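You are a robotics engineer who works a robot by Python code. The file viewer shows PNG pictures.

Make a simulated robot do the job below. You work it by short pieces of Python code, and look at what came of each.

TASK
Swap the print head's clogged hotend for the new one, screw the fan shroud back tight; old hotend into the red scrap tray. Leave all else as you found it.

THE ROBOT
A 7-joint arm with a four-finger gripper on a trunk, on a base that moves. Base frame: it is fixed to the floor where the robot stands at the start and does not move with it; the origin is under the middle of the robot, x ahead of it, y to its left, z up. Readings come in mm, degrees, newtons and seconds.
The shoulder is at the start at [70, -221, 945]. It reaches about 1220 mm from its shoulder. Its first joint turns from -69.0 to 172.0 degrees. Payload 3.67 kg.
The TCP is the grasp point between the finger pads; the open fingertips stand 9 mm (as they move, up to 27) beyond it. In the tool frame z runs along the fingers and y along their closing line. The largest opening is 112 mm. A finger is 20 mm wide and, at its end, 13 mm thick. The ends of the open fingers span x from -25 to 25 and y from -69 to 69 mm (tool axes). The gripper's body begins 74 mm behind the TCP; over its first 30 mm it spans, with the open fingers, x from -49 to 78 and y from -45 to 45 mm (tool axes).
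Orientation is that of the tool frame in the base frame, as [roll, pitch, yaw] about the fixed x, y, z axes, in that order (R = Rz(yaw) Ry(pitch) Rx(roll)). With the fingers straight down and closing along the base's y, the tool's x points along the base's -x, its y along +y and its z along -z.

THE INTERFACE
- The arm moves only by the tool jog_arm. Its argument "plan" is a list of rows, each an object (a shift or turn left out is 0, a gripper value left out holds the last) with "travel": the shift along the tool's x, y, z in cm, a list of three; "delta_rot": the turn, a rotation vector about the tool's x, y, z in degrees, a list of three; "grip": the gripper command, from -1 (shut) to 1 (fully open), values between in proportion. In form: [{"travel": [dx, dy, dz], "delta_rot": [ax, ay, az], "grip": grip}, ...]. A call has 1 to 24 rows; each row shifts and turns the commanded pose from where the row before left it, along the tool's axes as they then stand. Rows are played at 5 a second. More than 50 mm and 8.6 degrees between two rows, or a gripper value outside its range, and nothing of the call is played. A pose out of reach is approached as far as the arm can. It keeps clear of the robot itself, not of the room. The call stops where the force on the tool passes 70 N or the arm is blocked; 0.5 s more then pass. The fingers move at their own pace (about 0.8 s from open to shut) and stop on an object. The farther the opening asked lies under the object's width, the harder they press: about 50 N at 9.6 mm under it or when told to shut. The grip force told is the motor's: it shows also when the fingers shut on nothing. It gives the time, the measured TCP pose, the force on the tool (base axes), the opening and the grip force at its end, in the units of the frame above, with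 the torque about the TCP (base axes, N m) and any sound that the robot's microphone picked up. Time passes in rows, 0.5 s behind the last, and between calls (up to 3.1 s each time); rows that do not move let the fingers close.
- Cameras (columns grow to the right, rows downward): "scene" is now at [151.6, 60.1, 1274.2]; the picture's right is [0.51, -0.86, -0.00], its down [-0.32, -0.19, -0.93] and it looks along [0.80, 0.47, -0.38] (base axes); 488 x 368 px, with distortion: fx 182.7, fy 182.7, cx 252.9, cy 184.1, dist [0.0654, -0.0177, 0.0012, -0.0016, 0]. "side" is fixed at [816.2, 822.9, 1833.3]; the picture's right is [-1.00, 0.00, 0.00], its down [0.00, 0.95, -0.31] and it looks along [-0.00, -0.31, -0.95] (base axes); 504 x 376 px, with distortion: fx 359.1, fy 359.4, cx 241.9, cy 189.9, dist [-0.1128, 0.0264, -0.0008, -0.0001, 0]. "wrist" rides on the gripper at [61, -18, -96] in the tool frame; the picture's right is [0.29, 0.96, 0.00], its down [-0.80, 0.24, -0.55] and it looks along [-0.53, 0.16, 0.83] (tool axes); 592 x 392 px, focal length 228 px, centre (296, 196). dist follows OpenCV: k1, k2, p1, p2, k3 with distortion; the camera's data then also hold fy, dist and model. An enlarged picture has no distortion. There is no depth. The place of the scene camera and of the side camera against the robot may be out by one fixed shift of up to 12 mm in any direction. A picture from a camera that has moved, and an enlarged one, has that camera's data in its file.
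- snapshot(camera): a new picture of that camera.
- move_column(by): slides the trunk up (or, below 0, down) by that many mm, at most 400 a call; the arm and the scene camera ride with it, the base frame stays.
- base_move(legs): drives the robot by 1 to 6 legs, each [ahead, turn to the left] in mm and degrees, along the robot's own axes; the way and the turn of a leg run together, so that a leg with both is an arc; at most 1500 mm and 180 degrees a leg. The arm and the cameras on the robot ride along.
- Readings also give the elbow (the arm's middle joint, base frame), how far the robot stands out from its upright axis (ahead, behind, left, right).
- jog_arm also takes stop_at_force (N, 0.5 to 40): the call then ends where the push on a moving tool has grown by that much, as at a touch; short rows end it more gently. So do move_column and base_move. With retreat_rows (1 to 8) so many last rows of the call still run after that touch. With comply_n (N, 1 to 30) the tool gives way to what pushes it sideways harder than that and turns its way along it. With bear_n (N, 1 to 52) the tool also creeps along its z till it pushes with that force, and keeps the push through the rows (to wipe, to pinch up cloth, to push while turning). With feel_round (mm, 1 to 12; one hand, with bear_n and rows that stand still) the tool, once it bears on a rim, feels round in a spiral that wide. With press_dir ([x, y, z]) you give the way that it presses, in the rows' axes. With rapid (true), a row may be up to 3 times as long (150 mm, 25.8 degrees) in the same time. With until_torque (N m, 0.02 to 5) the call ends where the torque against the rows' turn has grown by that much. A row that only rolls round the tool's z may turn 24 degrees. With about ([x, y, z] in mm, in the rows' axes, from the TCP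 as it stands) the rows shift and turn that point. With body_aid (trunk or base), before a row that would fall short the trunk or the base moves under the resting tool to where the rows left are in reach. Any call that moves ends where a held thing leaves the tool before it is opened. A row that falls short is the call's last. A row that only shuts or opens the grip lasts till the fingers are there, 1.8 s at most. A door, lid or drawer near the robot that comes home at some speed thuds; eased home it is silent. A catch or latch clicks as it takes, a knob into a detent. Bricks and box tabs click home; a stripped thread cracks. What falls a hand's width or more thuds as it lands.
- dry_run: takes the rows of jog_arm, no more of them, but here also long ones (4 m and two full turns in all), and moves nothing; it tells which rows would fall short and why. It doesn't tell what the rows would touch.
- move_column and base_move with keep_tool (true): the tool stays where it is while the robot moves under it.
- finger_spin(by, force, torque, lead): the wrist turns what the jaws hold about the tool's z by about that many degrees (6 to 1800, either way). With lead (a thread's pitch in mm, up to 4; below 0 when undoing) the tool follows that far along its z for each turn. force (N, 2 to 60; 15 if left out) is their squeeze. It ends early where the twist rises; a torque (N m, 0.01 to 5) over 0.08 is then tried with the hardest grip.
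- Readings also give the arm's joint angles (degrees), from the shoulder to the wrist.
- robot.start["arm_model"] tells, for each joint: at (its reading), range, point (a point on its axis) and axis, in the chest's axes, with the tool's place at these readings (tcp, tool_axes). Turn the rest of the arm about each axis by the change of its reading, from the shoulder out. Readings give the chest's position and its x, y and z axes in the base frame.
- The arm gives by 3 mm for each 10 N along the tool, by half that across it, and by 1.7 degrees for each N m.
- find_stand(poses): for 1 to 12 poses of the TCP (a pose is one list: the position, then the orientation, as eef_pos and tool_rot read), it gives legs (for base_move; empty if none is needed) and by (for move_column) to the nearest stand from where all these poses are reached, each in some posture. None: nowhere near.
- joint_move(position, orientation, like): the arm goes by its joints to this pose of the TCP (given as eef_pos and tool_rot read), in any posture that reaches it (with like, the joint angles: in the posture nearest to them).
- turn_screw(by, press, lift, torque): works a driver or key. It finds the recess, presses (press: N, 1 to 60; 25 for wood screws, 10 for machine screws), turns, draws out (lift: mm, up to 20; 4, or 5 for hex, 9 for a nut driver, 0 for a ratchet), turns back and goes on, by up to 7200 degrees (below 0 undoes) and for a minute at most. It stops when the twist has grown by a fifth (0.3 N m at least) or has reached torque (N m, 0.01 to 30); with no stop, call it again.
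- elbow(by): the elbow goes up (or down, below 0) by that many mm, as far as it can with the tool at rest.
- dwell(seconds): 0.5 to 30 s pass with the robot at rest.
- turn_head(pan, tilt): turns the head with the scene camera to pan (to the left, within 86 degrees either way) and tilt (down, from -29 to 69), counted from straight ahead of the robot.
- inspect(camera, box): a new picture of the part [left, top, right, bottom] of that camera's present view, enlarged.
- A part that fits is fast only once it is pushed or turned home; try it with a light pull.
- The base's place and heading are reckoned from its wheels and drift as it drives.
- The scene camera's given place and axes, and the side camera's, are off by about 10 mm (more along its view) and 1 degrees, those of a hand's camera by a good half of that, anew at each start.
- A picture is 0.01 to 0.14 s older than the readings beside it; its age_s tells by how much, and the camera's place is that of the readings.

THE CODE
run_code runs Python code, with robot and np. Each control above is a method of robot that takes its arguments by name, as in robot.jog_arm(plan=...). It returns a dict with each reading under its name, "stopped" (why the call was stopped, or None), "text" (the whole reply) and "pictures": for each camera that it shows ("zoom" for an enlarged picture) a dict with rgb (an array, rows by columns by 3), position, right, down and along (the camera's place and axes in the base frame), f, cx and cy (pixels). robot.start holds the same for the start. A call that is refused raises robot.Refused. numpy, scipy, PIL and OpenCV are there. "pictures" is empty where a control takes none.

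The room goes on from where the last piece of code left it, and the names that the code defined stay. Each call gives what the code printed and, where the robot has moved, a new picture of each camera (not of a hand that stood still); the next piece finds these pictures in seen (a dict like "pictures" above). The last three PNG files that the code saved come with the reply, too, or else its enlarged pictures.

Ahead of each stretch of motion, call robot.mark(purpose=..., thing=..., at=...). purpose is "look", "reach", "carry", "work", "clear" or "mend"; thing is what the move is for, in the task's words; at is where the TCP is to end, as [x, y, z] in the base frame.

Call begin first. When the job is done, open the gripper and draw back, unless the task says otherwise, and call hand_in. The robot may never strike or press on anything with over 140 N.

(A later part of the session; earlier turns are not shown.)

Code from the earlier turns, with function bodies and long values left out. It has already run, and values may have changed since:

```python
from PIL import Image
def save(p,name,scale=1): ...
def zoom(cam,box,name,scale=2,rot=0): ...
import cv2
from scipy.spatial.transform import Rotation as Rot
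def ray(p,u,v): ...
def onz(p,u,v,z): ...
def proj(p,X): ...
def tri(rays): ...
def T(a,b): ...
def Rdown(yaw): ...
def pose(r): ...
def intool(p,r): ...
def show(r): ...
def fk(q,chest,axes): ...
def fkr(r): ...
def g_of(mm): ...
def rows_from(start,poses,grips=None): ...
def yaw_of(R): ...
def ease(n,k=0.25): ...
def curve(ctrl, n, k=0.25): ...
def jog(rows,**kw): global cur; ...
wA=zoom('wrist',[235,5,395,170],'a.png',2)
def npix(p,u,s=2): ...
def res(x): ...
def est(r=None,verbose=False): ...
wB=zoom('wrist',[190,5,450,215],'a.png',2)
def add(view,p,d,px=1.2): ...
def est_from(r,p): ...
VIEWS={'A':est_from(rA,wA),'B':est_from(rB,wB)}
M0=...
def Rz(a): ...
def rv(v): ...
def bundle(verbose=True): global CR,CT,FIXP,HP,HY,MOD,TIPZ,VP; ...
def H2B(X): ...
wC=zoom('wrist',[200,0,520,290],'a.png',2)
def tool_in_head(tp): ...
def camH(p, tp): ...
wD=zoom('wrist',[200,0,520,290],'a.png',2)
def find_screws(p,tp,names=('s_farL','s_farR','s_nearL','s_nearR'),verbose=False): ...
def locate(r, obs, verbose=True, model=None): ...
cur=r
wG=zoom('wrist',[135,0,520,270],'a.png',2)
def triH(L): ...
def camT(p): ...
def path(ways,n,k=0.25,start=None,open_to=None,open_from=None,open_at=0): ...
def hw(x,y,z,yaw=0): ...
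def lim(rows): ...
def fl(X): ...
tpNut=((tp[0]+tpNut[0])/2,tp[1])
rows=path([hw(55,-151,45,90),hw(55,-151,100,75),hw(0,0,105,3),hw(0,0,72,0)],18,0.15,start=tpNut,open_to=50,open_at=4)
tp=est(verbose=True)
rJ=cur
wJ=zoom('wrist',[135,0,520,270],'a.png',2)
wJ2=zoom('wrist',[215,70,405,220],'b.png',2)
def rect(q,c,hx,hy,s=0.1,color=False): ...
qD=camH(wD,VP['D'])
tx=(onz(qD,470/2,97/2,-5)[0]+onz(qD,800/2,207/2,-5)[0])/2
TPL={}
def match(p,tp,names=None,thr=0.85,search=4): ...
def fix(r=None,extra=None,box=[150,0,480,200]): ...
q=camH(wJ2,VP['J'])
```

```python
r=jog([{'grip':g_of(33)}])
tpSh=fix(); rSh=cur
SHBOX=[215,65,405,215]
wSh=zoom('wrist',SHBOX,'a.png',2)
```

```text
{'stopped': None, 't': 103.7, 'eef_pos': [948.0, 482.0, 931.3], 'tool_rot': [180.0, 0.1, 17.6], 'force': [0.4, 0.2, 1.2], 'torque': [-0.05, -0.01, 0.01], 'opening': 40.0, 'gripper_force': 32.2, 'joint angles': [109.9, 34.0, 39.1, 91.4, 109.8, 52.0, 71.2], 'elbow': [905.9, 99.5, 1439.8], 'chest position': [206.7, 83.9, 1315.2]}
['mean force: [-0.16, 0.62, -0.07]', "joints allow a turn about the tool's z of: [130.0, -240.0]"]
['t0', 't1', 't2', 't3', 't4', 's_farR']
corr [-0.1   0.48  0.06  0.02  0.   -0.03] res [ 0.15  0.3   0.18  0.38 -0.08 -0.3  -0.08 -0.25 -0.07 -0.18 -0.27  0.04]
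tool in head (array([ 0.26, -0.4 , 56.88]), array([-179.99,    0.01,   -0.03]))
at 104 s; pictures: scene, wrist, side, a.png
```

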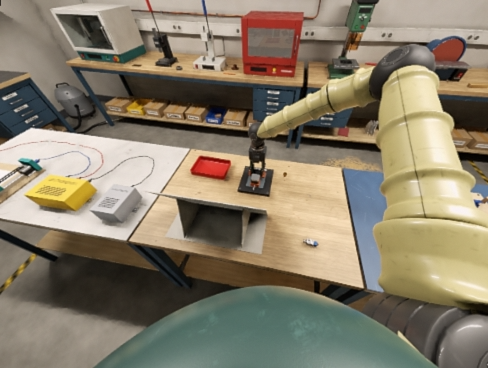

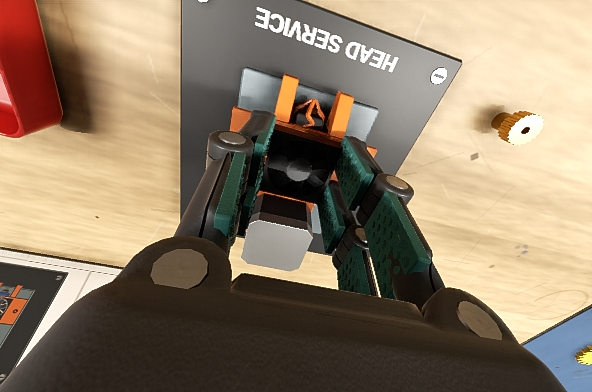

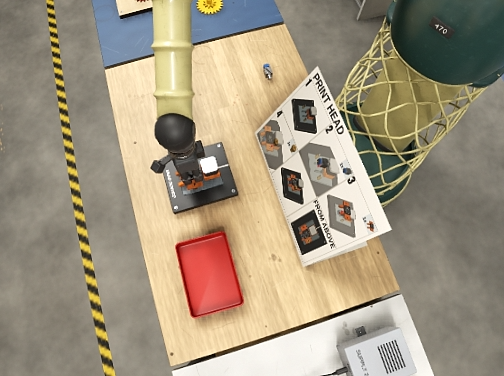

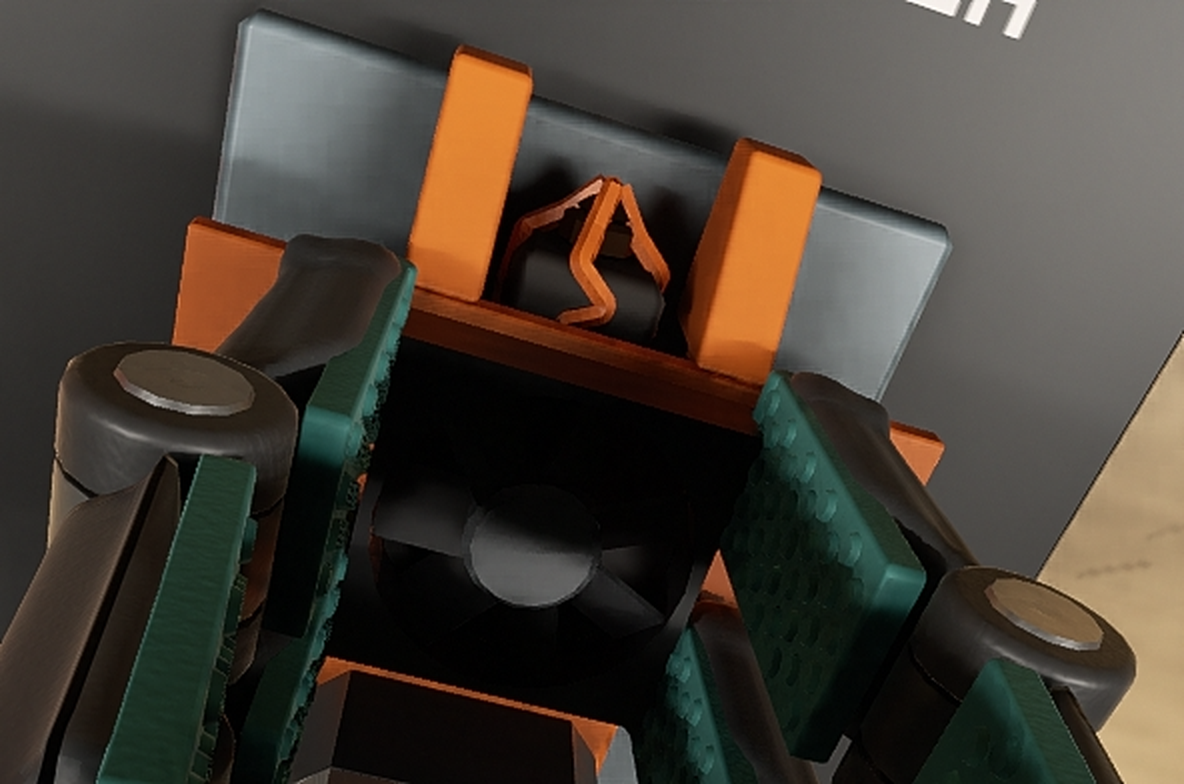

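```python
def Rh(yaw=0,pitch=0): return Rz(HY+yaw)@Rot.from_euler('y',pitch,degrees=True).as_matrix()@Rdown(0)
def hstate(tp):
    t,R=tp; A=Rz(HY).T@R@Rdown(0).T; y,p,_=Rot.from_matrix(A).as_euler('ZYX',degrees=True)
    return [*(Rz(HY).T@(t-HP)),y,p]
def hpath(ways,n,k=0.2,start=None,open_to=None,open_at=0):
    # ways in the head frame: x,y,z,yaw,pitch
    tp=start or est(); s0=hstate(tp); ways=[list(w)+[0]*(5-len(w)) for w in ways]
    s0[3]+=360*round((ways[0][3]-s0[3])/360)
    c=curve([s0]+ways,n,k); ps=[(H2B(p[:3]),Rh(p[3],p[4])) for p in c]; gr=None
    if open_to is not None:
        o0=cur['opening']; m=max(1,min(n-1-open_at,int(abs(open_to-o0)/8)))
        gr=[g_of(o0+(open_to-o0)*(i+1-open_at)/m) if open_at<=i<m+open_at else None for i in range(n)]
    rows=rows_from(tp,ps,gr); print('limits',lim(rows)); return rows
robot.mark(purpose='carry',thing='fan shroud',at=fl(H2B([-44,-150,12.5])))
r=jog([{'travel':[0,0,-0.2]},{'travel':[0,0,-0.4]},{'travel':[0,0,-0.5]}],stop_at_force=10)
if not r['stopped']:
    r=jog(hpath([(0,0,85,0,0),(0,0,105,0,0),(0,-80,105,0,-5),(-44,-150,90,0,-14),(-44,-150,28,0,-16)],16))
    tp=est(verbose=True); print(hstate(tp))
    wL=zoom('wrist',SHBOX,'a.png',2)
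    sL=zoom('side',[174,152,226,194],'b.png',2)
    cL=zoom('scene',[245,155,301,197],'c.png',2)
```

```text
{'stopped': None, 't': 104.8, 'eef_pos': [947.2, 482.6, 942.7], 'tool_rot': [180.0, 0.1, 17.5], 'force': [0.3, -0.7, -0.2], 'torque': [0.02, -0.02, 0.02], 'opening': 40.0, 'gripper_force': 33.0, 'joint angles': [110.8, 34.3, 39.3, 91.8, 110.2, 52.8, 71.2], 'elbow': [906.4, 95.3, 1447.1], 'chest position': [206.4, 83.8, 1313.1]}
["joints allow a turn about the tool's z of: [130.0, -240.0]"]
limits (np.float64(1.773044244886694), np.float64(1.9052637684015015))
{'stopped': None, 't': 108.3, 'eef_pos': [952.1, 327.0, 902.1], 'tool_rot': [-179.8, -15.9, 17.5], 'force': [0.6, 1.3, 2.4], 'torque': [0.02, -0.01, 0.02], 'opening': 40.0, 'gripper_force': 32.6, 'joint angles': [118.9, 45.2, 24.5, 113.0, 71.3, 42.7, 99.5], 'elbow': [910.9, -22.6, 1468.1], 'chest position': [206.4, 83.7, 1313.2]}
["joints allow a turn about the tool's z of: [80.0, -360.0]"]
eef [952.1 327.  902.1] fk [951.24 326.67 902.47] cam [951.   326.71 903.04]
[array([-179.8,  -15.9,   17.5]), array([-179.8 ,  -15.92,   17.51]), array([-179.72,  -15.99,   17.61])]
[np.float64(-44.37896218315399), np.float64(-149.45641790610298), np.float64(28.263168051688012), np.float64(-0.08033788020865577), np.float64(-15.933757617827974)]
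at 108 s; pictures: scene, wrist, side, a.png, b.png, c.png
```

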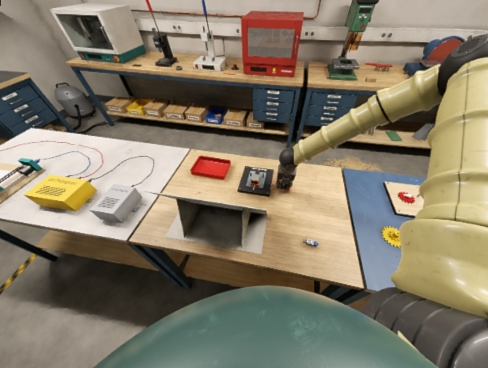

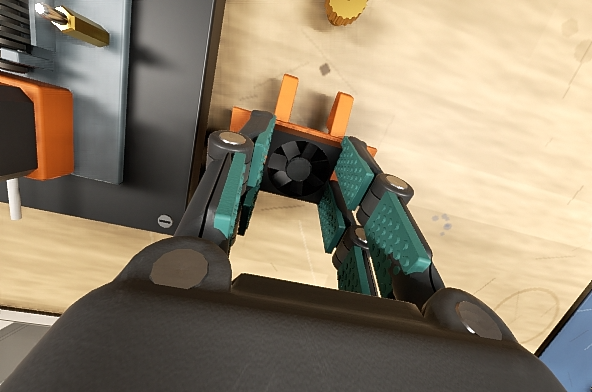

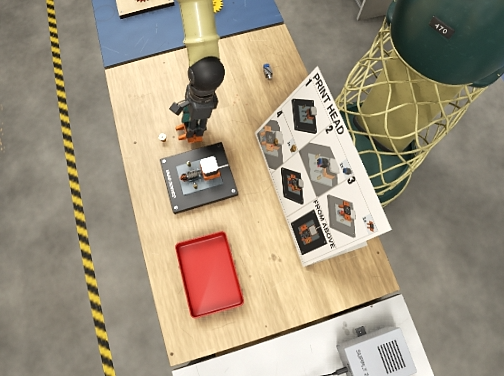

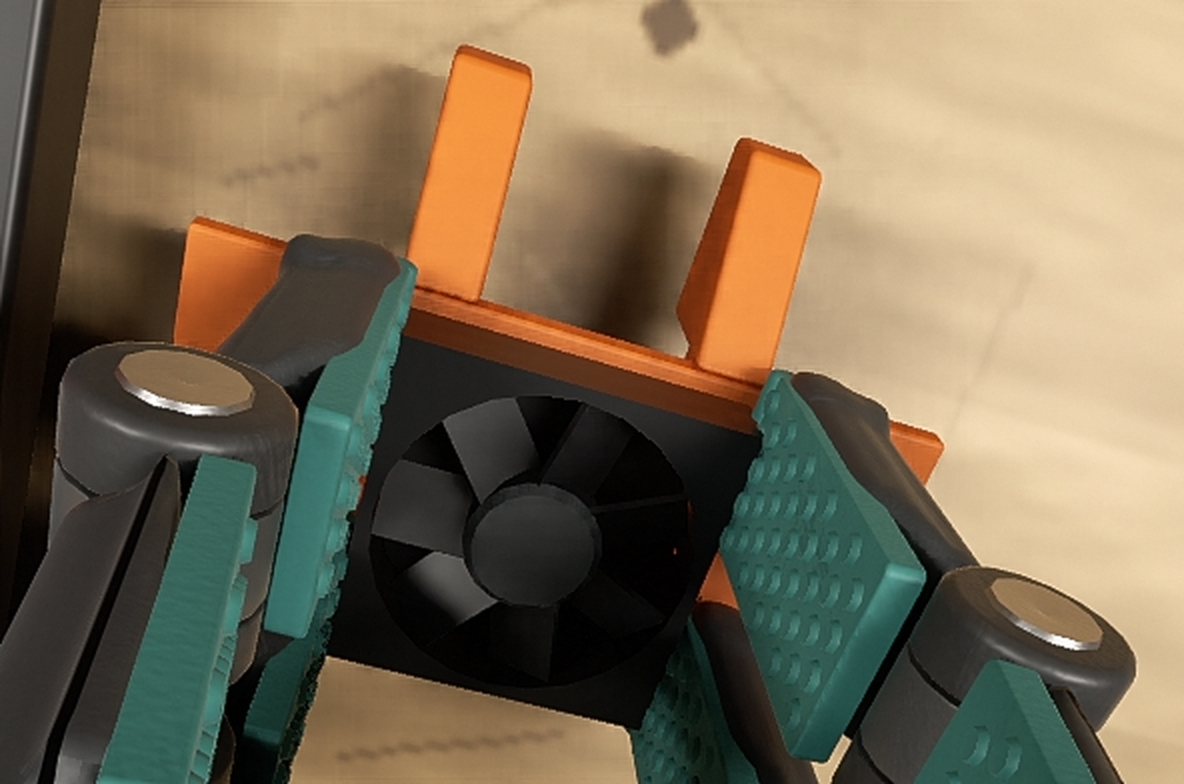

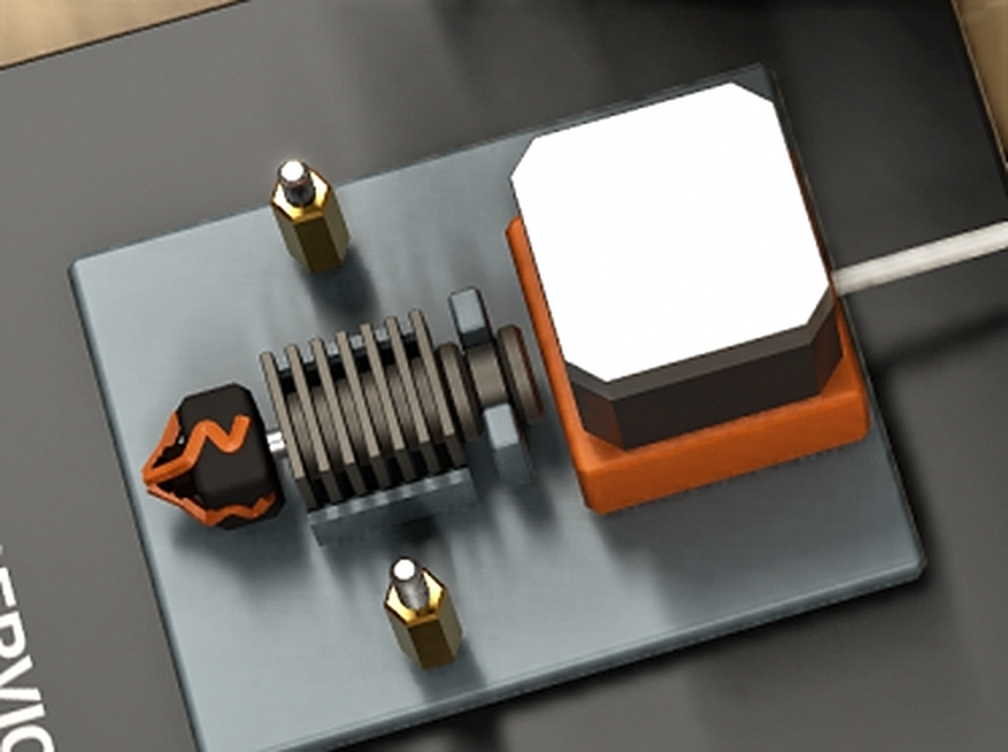

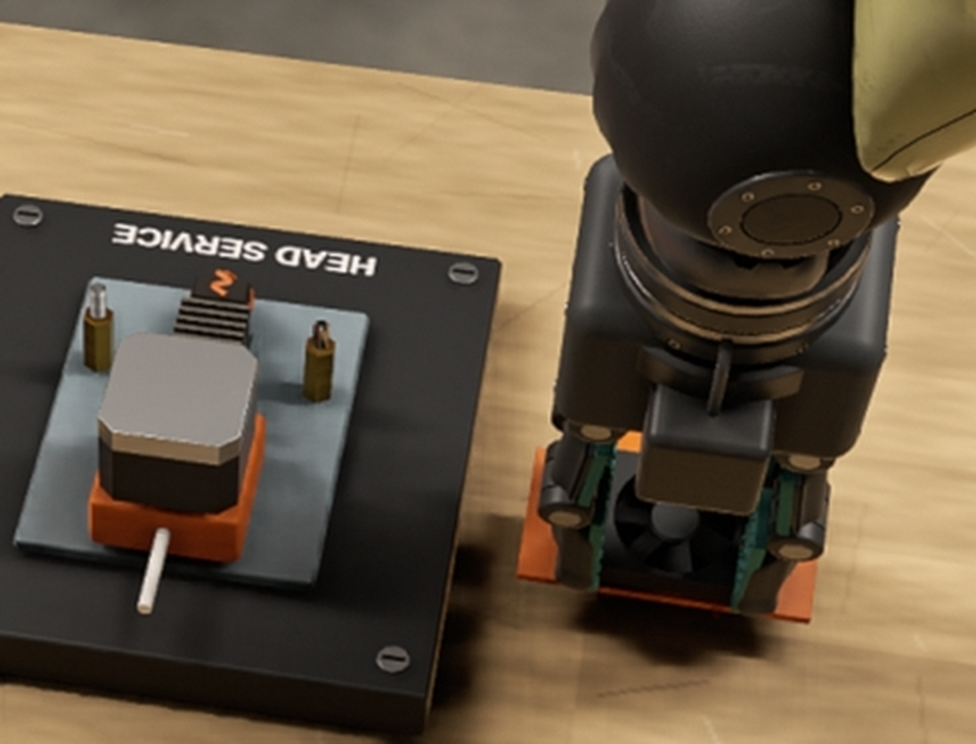

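```python
rL=cur; tpL=tp
sL2=zoom('side',[163,112,219,154],'a.png',2)
cL2=zoom('scene',[268,176,300,200],'b.png',2)
wL2=zoom('wrist',[0,0,135,110],'c.png',2)
def fixH(p,v):
    d=FIXP[v]; H=Rz(HY); q=dict(p); q['position']=H.T@(p['position']+d[:3]-HP); A=H.T@rv(d[3:])@np.array([p['right'],p['down'],p['along']]).T
    q['right'],q['down'],q['along']=A[:,0],A[:,1],A[:,2]; return q
def onp(q,u,ax,val):
    o,d=ray(q,u[0]/2,u[1]/2); return o+d*(val-o[ax])/d[ax]
q=camH(wL,tpSh)
for u in[(677,312),(697,362),(738,140),(746,152)]: print(u,onp(q,u,1,-12.3),onp(q,u,0,22.3))
```

```text
(677, 312) [ 23.02 -12.3   10.18] [ 22.3 -12.9   7.3]
(697, 362) [ 23.33 -12.3   29.45] [ 22.3  -13.16  25.84]
(738, 140) [ 43.22 -12.3    9.63] [  22.3   -50.5  -175.29]
(746, 152) [ 43.04 -12.3   15.93] [  22.3   -49.78 -157.76]
at 108 s; pictures: a.png, b.png, c.png
```

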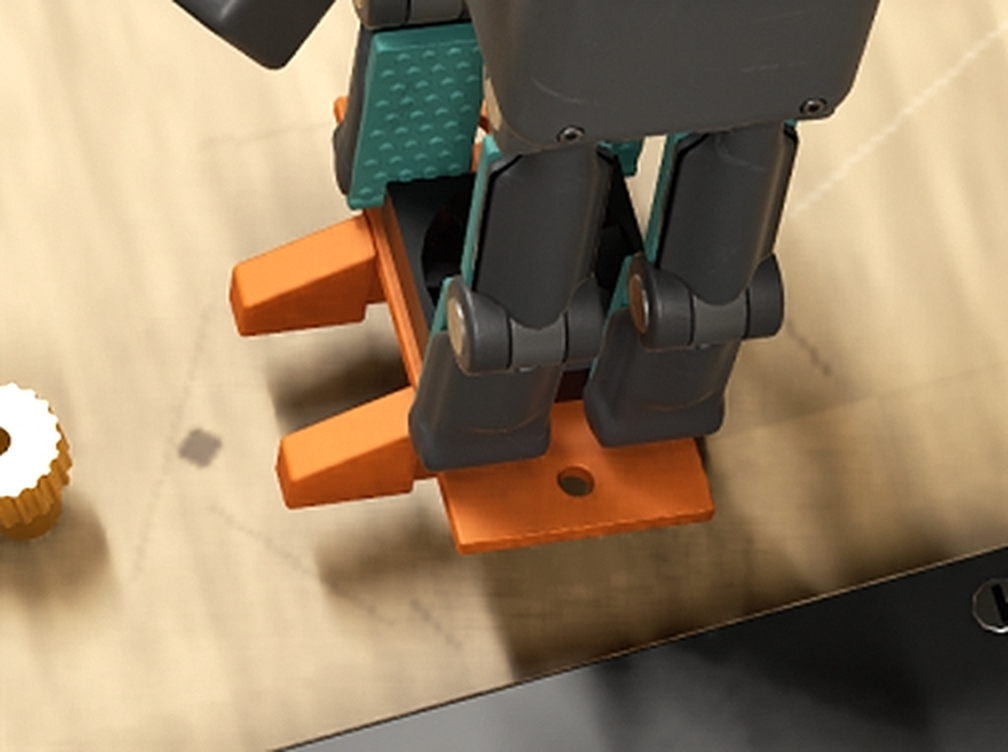

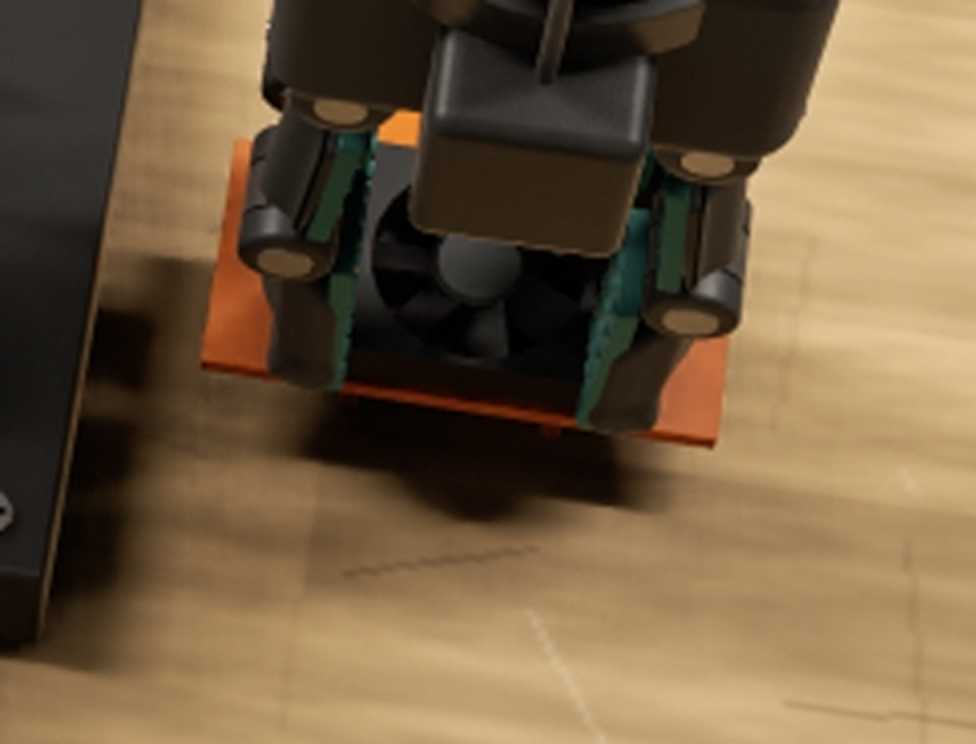

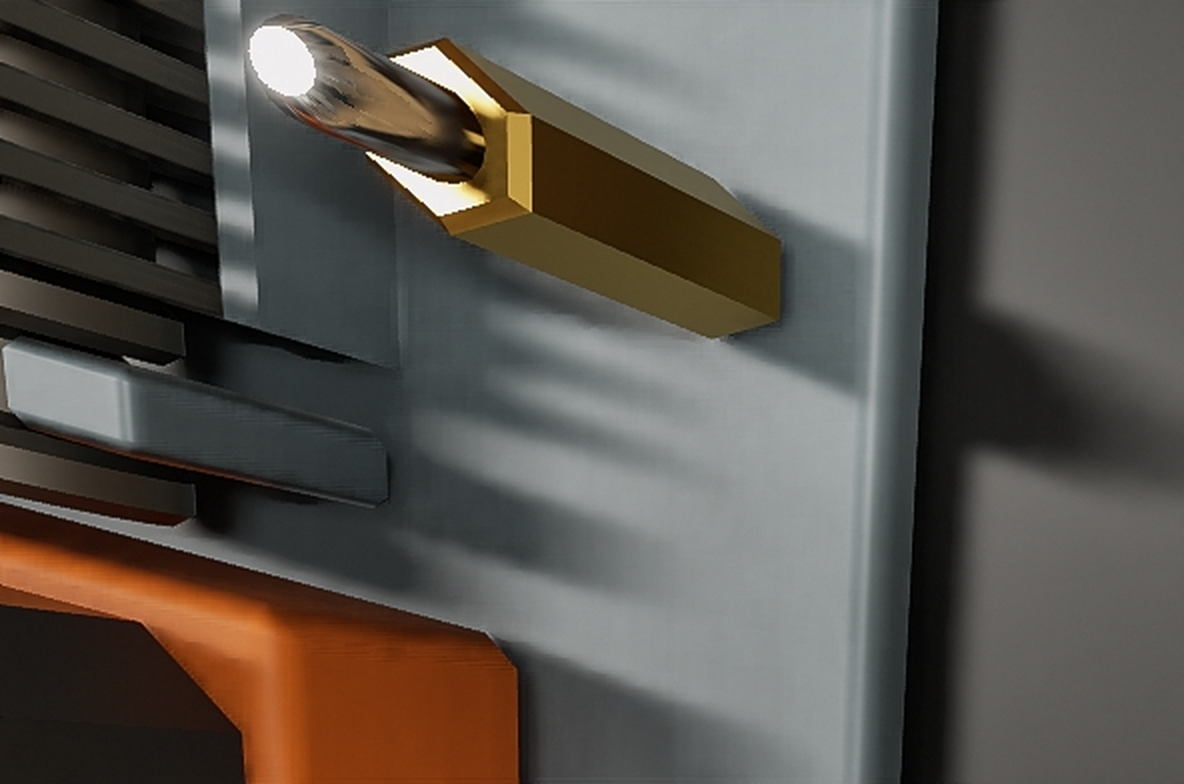

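```python
def toSh(q,tp):
    # camera from head frame into the frame of the held shroud (as it lay when seated)
    H=Rz(HY); t,R=tp; t0_,R0_=tpSh; A=H.T@R0_@R.T@H; o=dict(q)
    o['position']=H.T@(R0_@R.T@(H2B(q['position'])-t)+t0_-HP)
    for k in('right','down','along'): o[k]=A@q[k]
    return o
q=toSh(fixH(sL2,'side'),tpL)
print('plate corners',onp(q,(456,541),2,27),onp(q,(714,508),2,27),'hole',onp(q,(575,481),2,27),onp(q,(556,481),2,27),onp(q,(594,481),2,27))
dy=onp(q,(575,481),2,27)[1]-35
print('duct L low',onp(q,(412,491),1,21.3+dy),onp(q,(287,507),1,21.3+dy),'wall',onp(q,(425,476),1,18.5+dy))
print('duct R low',onp(q,(364,320),1,-12.3+dy),onp(q,(241,335),1,-12.3+dy),'wall',onp(q,(375,302),1,-16+dy))
q=toSh(fixH(cL2,'scene'),tpL)
print(onp(q,(201,371),2,24),onp(q,(714,448),2,24)); print(onp(q,(349,406),2,10),onp(q,(551,436),2,10))
```

```text
plate corners [23.07 43.31 27.  ] [-21.23  44.01  27.  ] hole [ 0.6  35.37 27.  ] [ 3.75 34.87 27.  ] [-2.55 35.86 27.  ]
duct L low [22.41 21.67  6.04] [44.01 21.67  6.53] wall [19.36 18.87  5.45]
duct R low [ 22.27 -11.93   6.23] [ 43.64 -11.93   6.54] wall [ 19.3  -15.63   5.35]
[-21.61  44.67  24.  ] [-21.97 -42.63  24.  ]
[-17.6   18.63  10.  ] [-17.67 -16.27  10.  ]
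at 108 s; pictures: none, as the robot has not moved
```

```python
r=jog(hpath([(-42,-149.5,30.5,0,-14),(-33,-149.5,30,0,-1.5),(-32,-149.5,28.5,0,0)],5,start=tpL))
r=jog([{'travel':[0,0,0.1]}]*2+[{'travel':[0,0,0.06]}]*12,stop_at_force=2.5); tp=est(verbose=True); print(np.array(hstate(tp)))
tpShT=tp
wM=zoom('wrist',SHBOX,'a.png',2)
zoom('side',[163,112,219,154],'b.png',2)
```

```text
limits (np.float64(0.3148123001594911), np.float64(4.34654600256295))
{'stopped': None, 't': 109.7, 'eef_pos': [964.9, 331.1, 902.5], 'tool_rot': [179.9, -0.1, 17.8], 'force': [0.1, -0.3, 0.6], 'torque': [0.0, -0.01, 0.02], 'opening': 40.0, 'gripper_force': 32.1, 'joint angles': [115.8, 46.3, 29.1, 103.3, 101.5, 46.8, 70.8], 'elbow': [912.7, -20.6, 1451.0], 'chest position': [206.6, 83.3, 1313.1]}
["joints allow a turn about the tool's z of: [140.0, -240.0]"]
{'stopped': "stopped in row 3: the force on the tool changed by as much as was asked; the commanded pose now lies on the row's line, as far along as the tool got", 't': 110.8, 'eef_pos': [965.5, 331.9, 901.5], 'tool_rot': [179.8, -0.2, 17.9], 'force': [-0.1, 0.7, 1.2], 'torque': [0.0, -0.06, 0.01], 'opening': 40.0, 'gripper_force': 32.6, 'joint angles': [115.7, 46.2, 29.1, 103.1, 101.3, 46.7, 70.8], 'elbow': [917.1, -21.6, 1446.9], 'chest position': [206.6, 83.7, 1313.1]}
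["joints allow a turn about the tool's z of: [140.0, -240.0]", "stopped in row 3: the force on the tool changed by as much as was asked; the commanded pose now lies on the row's line, as far along as the tool got"]
eef [965.5 331.9 901.5] fk [965.03 330.72 900.22] cam [965.51 330.93 899.82]
[array([179.8,  -0.2,  17.9]), array([179.86,  -0.29,  17.93]), array([179.87,  -0.41,  17.93])]
[ -29.8  -149.48   26.24    0.3    -0.3 ]
at 111 s; pictures: scene, wrist, side, a.png, b.png
```

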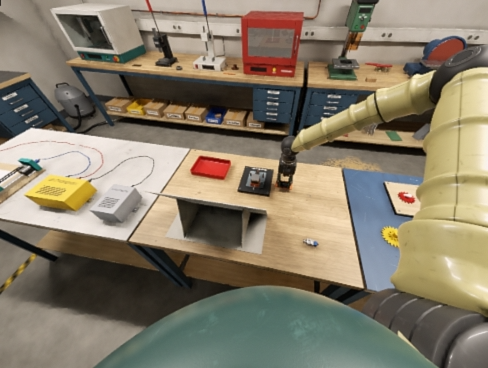

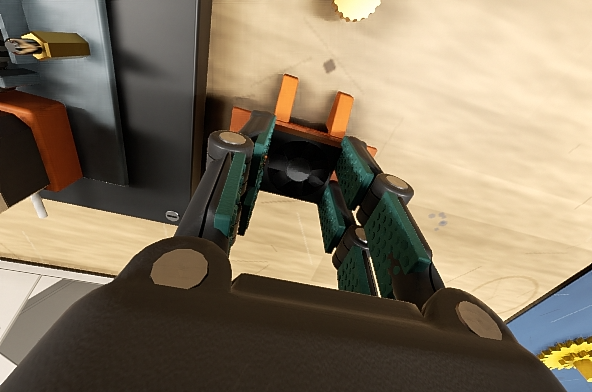

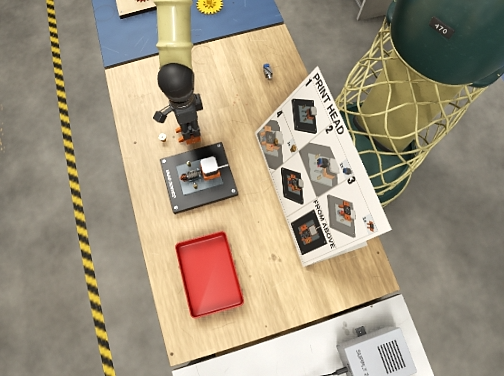

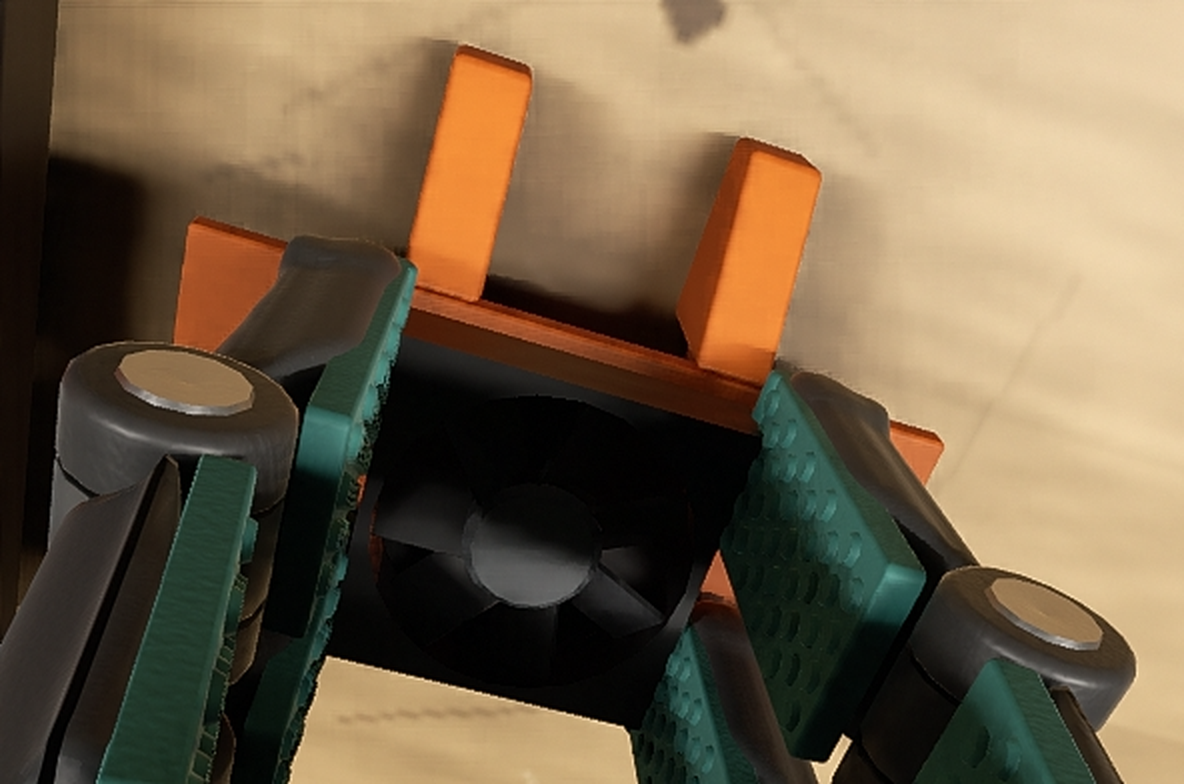

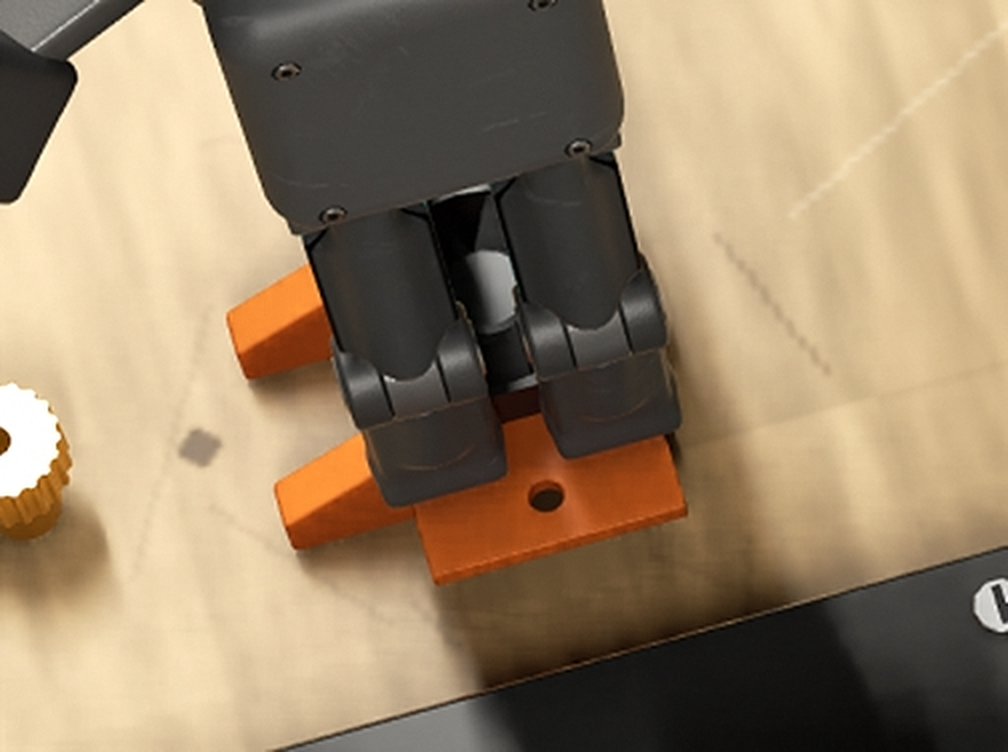

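```python
robot.mark(purpose='clear',thing='fan shroud',at=fl(tpShT[0]))
r=jog([{'grip':g_of(50)}])
wM2=zoom('wrist',SHBOX,'c.png',2)
tp=est(); tpShT=((tp[0]+tpShT[0])/2,tp[1])
q=fixH(sL,'side'); print([onp(q,u,2,22.5) for u in[(260,355),(420,309),(464,428),(300,478)]])
robot.mark(purpose='reach',thing='old clogged hotend',at=fl(H2B([0,0,39])))
r=jog(hpath([(-30,-149.5,55,0,0),(-28,-145,100,0,0),(1,0,105,0,0),(1,0,68,0,0)],14,start=tpShT))
rN=cur; tpN=fix()
HBOX=[235,70,385,215]
wN=zoom('wrist',[135,0,520,270],'a.png',2)
wN2=zoom('wrist',[240,85,370,200],'b.png',2)
```

```text
{'stopped': None, 't': 111.5, 'eef_pos': [965.2, 331.7, 901.5], 'tool_rot': [179.8, -0.2, 17.9], 'force': [-0.5, 0.4, 0.0], 'torque': [0.03, -0.02, 0.01], 'opening': 50.5, 'gripper_force': 0.0, 'joint angles': [115.7, 46.2, 29.1, 103.2, 101.3, 46.7, 70.8], 'elbow': [917.7, -23.9, 1447.8], 'chest position': [206.7, 83.6, 1313.1]}
['mean force: [-0.16, -0.19, 0.51]', "joints allow a turn about the tool's z of: [140.0, -240.0]"]
[array([ 12.85, -10.64,  22.5 ]), array([-12.93, -10.69,  22.5 ]), array([-14.36,  10.47,  22.5 ]), array([12.02, 10.92, 22.5 ])]
limits (np.float64(1.9460558219467967), np.float64(0.17697536834939115))
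{'stopped': None, 't': 114.6, 'eef_pos': [948.4, 481.5, 942.3], 'tool_rot': [179.8, -0.1, 17.3], 'force': [0.0, 0.0, -0.6], 'torque': [0.02, -0.02, 0.01], 'opening': 50.1, 'gripper_force': 0.0, 'joint angles': [111.7, 33.4, 37.6, 92.0, 111.3, 51.7, 71.1], 'elbow': [901.2, 100.8, 1452.8], 'chest position': [206.6, 83.8, 1313.1]}
["joints allow a turn about the tool's z of: [130.0, -240.0]"]
['t0', 't1', 't2', 't3', 't4', 's_farR']
corr [-0.78  0.81  0.67  0.02  0.    0.03] res [ 0.34 -0.14  0.04  0.29 -0.05  0.19 -0.15  0.1  -0.75 -0.18  0.16 -0.04]
tool in head (array([-0.82, -0.22, 67.98]), array([179.81,  -0.14,  -0.22]))
at 115 s; pictures: scene, wrist, side, c.png, a.png, b.png
```

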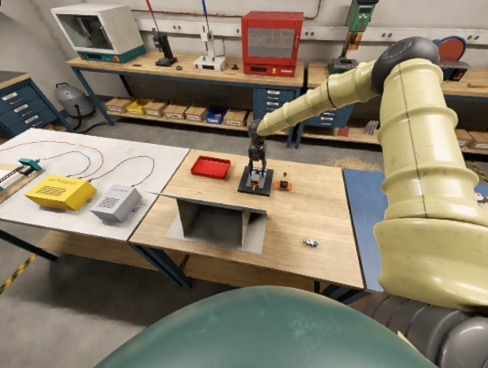

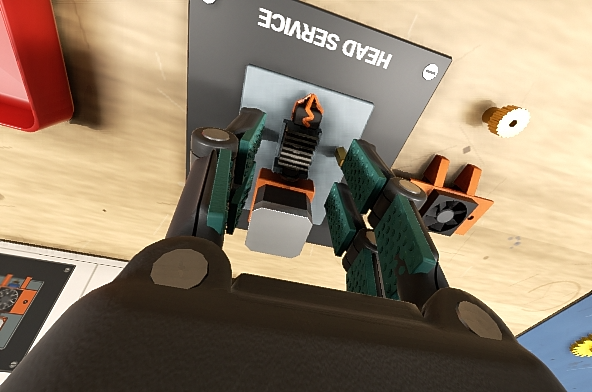

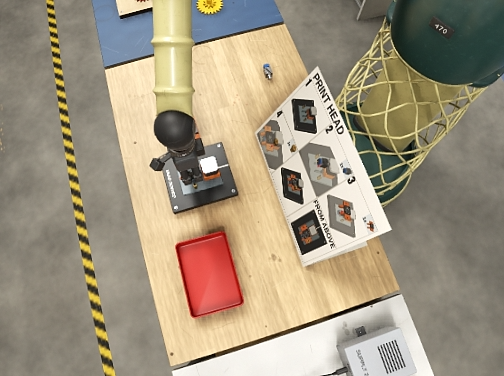

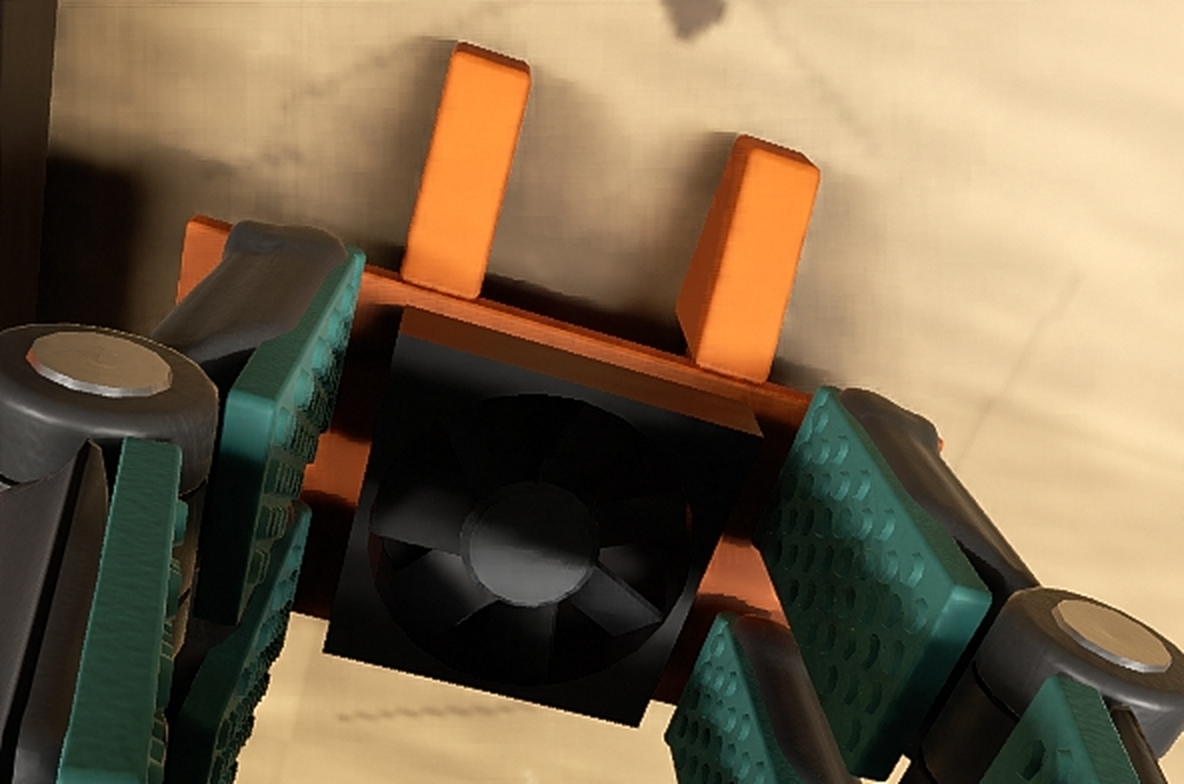

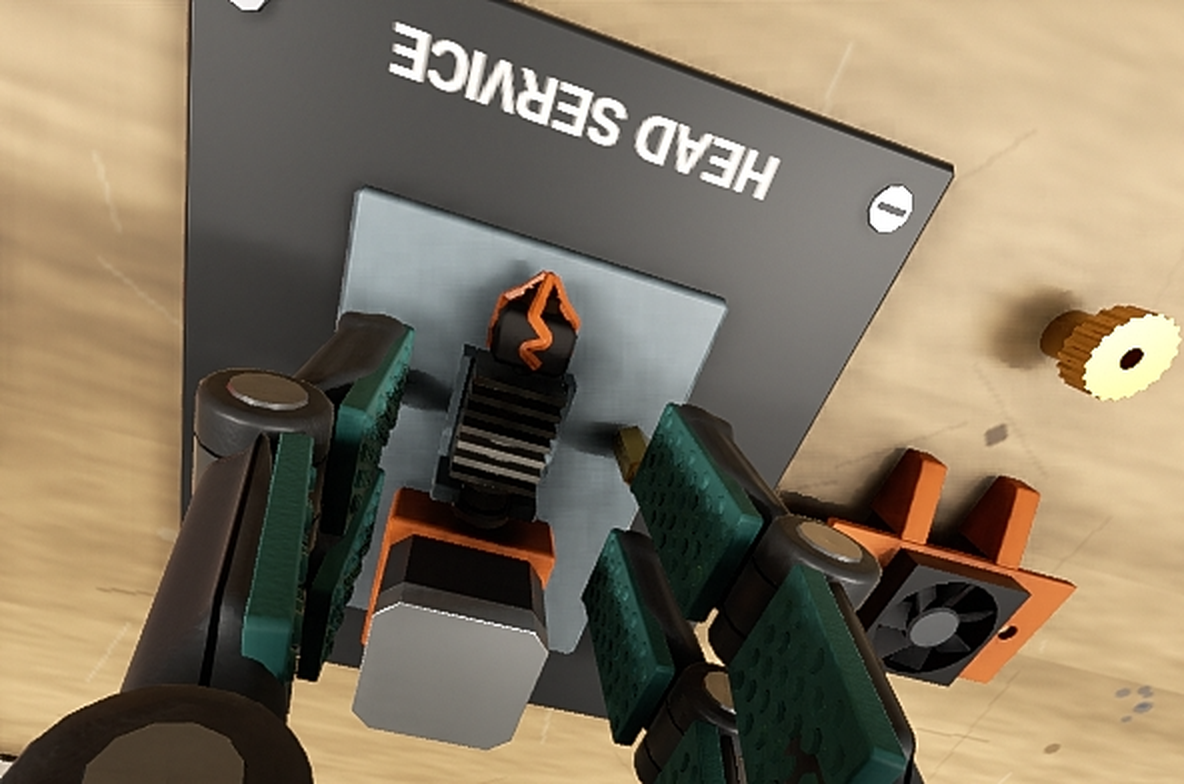

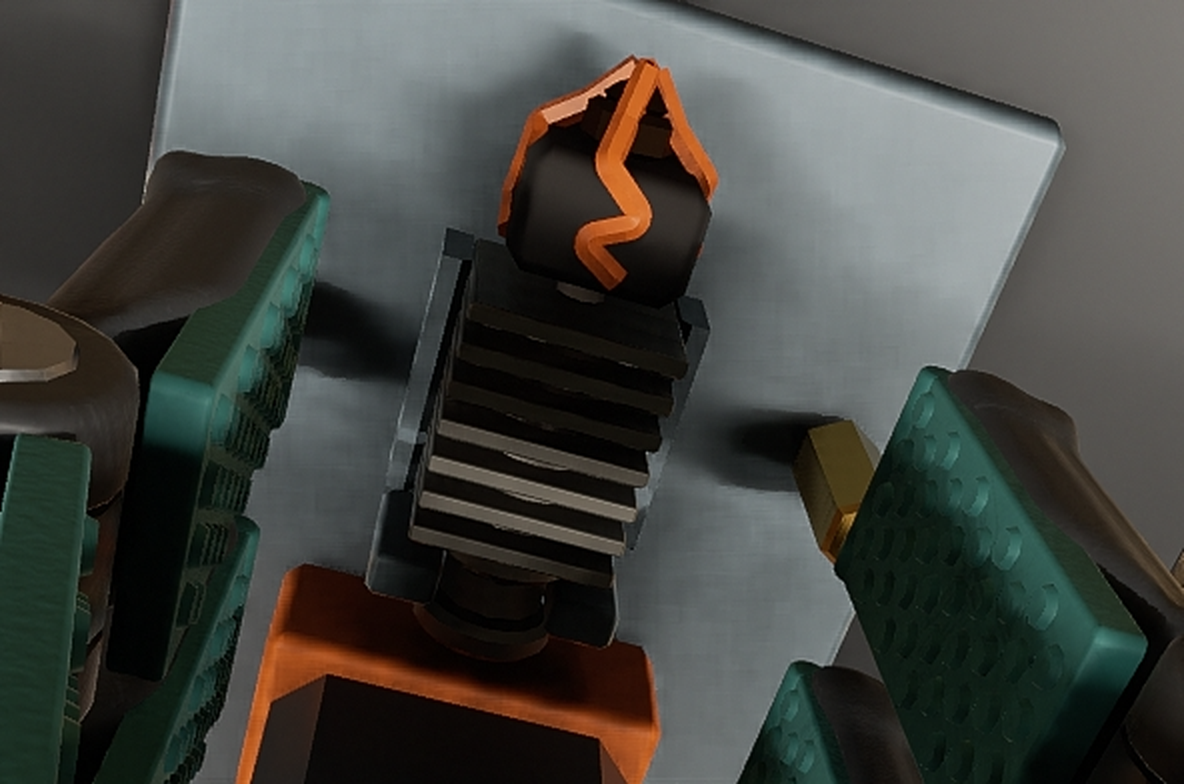

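```python
def bright(p,name,gam=0.5,scale=2):
    a=(255*(p['rgb']/255.)**gam).astype(np.uint8); Image.fromarray(a).resize((a.shape[1]*scale,a.shape[0]*scale),Image.LANCZOS).save(name)
wN3=robot.inspect(camera='wrist',box=[262,112,336,185])['pictures']['zoom']; bright(wN3,'a.png',0.6)
qs=fixH(sL,'side'); qn=camH(wN2,tpN)
tpL2=locate(rL,[(wL2,{'pin':(283,61)})])
ql=camH(wL2,tpL2)
def tq(*L): return tri([ray(q,u[0]/2,u[1]/2) for q,u in L])
print('fin front R top',tq((qs,(260,355)),(qn,(688,364))))
print('fin front L top',tq((qs,(300,478)),(qn,(469,304))))
print('fin rear R top',tq((qs,(420,309)),(qn,(610,587))))
print('fin rear L top',tq((qs,(462,429)),(qn,(411,539))))
print('fork R outer rear top',tq((qs,(477,286)),(qn,(612,646)),(ql,(131,447))))
print('fork R outer front top',tq((qs,(447,295)),(ql,(128,367))))
print('fork L outer rear top',tq((qs,(523,448)),(qn,(367,590))))
print('rib R outer rear top',onp(ql,(256,327),1,-14.5),'foot',onp(ql,(398,368),2,0),'fork foot',onp(ql,(386,440),2,0),onp(ql,(388,503),2,0))
print('rib L outer front top',tq((qs,(312,529)),(qn,(443,253))))
print('rib L outer front foot',tq((qs,(321,546)),(qn,(446,227))))
print('stud',tq((qs,(404,569)),(fixH(cL,'scene'),(98,286))))
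```

```text
corr [ 0.14  0.04  0.02  0.    0.   -0.01] res [ 0.01 -0.02]
tool in head (array([ -44.23, -149.46,   28.28]), array([-179.77,  -15.93,   -0.09]))
fin front R top (array([ 12.79, -10.48,  23.08]), [0.08, 0.08])
fin front L top (array([12.19, 11.01, 22.25]), [0.23, 0.23])
fin rear R top (array([-12.9 , -10.85,  21.96]), [0.06, 0.06])
fin rear L top (array([-13.79,  10.4 ,  21.21]), [0.39, 0.39])
fork R outer rear top (array([-22.2 , -13.9 ,  17.65]), [0.22, 0.3, 0.16])
fork R outer front top (array([-17.56, -13.77,  17.54]), [0.07, 0.07])
fork L outer rear top (array([-22.4 ,  14.04,  17.39]), [0.4, 0.4])
rib R outer rear top [-13.18 -14.5   10.23] foot [-13.05 -14.34   0.  ] fork foot [-18.03 -13.41   0.  ] [-22.25 -13.39   0.  ]
rib L outer front top (array([12.82, 14.51,  9.62]), [0.19, 0.19])
rib L outer front foot (array([12.77, 14.46,  0.69]), [0.06, 0.06])
stud (array([-0.06, 34.93, 35.01]), [0.21, 0.21])
at 115 s; pictures: a.png
```

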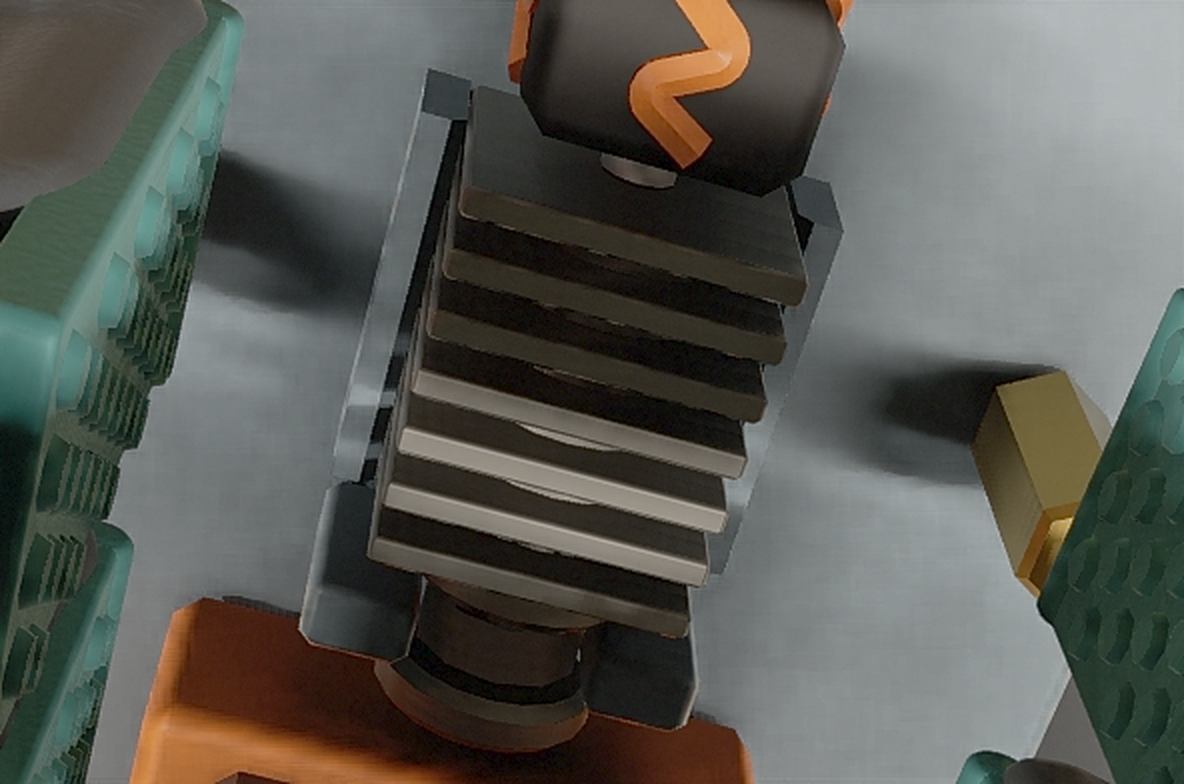

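```python
robot.mark(purpose='reach',thing='old clogged hotend',at=fl(H2B([10,0,39])))
rows=hpath([(9,0,66),(10,0,58),(10,0,48)],7,k=0.3,start=tpN,open_to=30)
r=jog(rows,stop_at_force=6)
tpO=fix(box=[150,0,480,220]); wO=zoom('wrist',[235,95,375,225],'a.png',2)
```

```text
limits (np.float64(0.48950726000881173), np.float64(0.19987697936657145))
{'stopped': None, 't': 116.3, 'eef_pos': [959.0, 486.6, 921.6], 'tool_rot': [-179.7, 0.1, 17.9], 'force': [-0.5, -0.3, 0.0], 'torque': [0.03, 0.0, 0.0], 'opening': 29.8, 'gripper_force': 0.0, 'joint angles': [109.3, 33.1, 38.1, 89.6, 111.5, 50.8, 69.0], 'elbow': [905.5, 108.2, 1437.0], 'chest position': [206.6, 83.8, 1313.1]}
["joints allow a turn about the tool's z of: [130.0, -240.0]"]
['t0', 't1', 't2', 't3', 't4', 's_farR']
corr [-0.24  0.15  0.86  0.   -0.01 -0.  ] res [ 0.4   0.16  0.45  0.18  0.03  0.04 -0.44 -0.12 -0.42 -0.1  -0.08  0.05]
tool in head (array([10.16,  0.77, 47.48]), array([-179.66,    0.05,    0.36]))
at 116 s; pictures: scene, wrist, side, a.png
```

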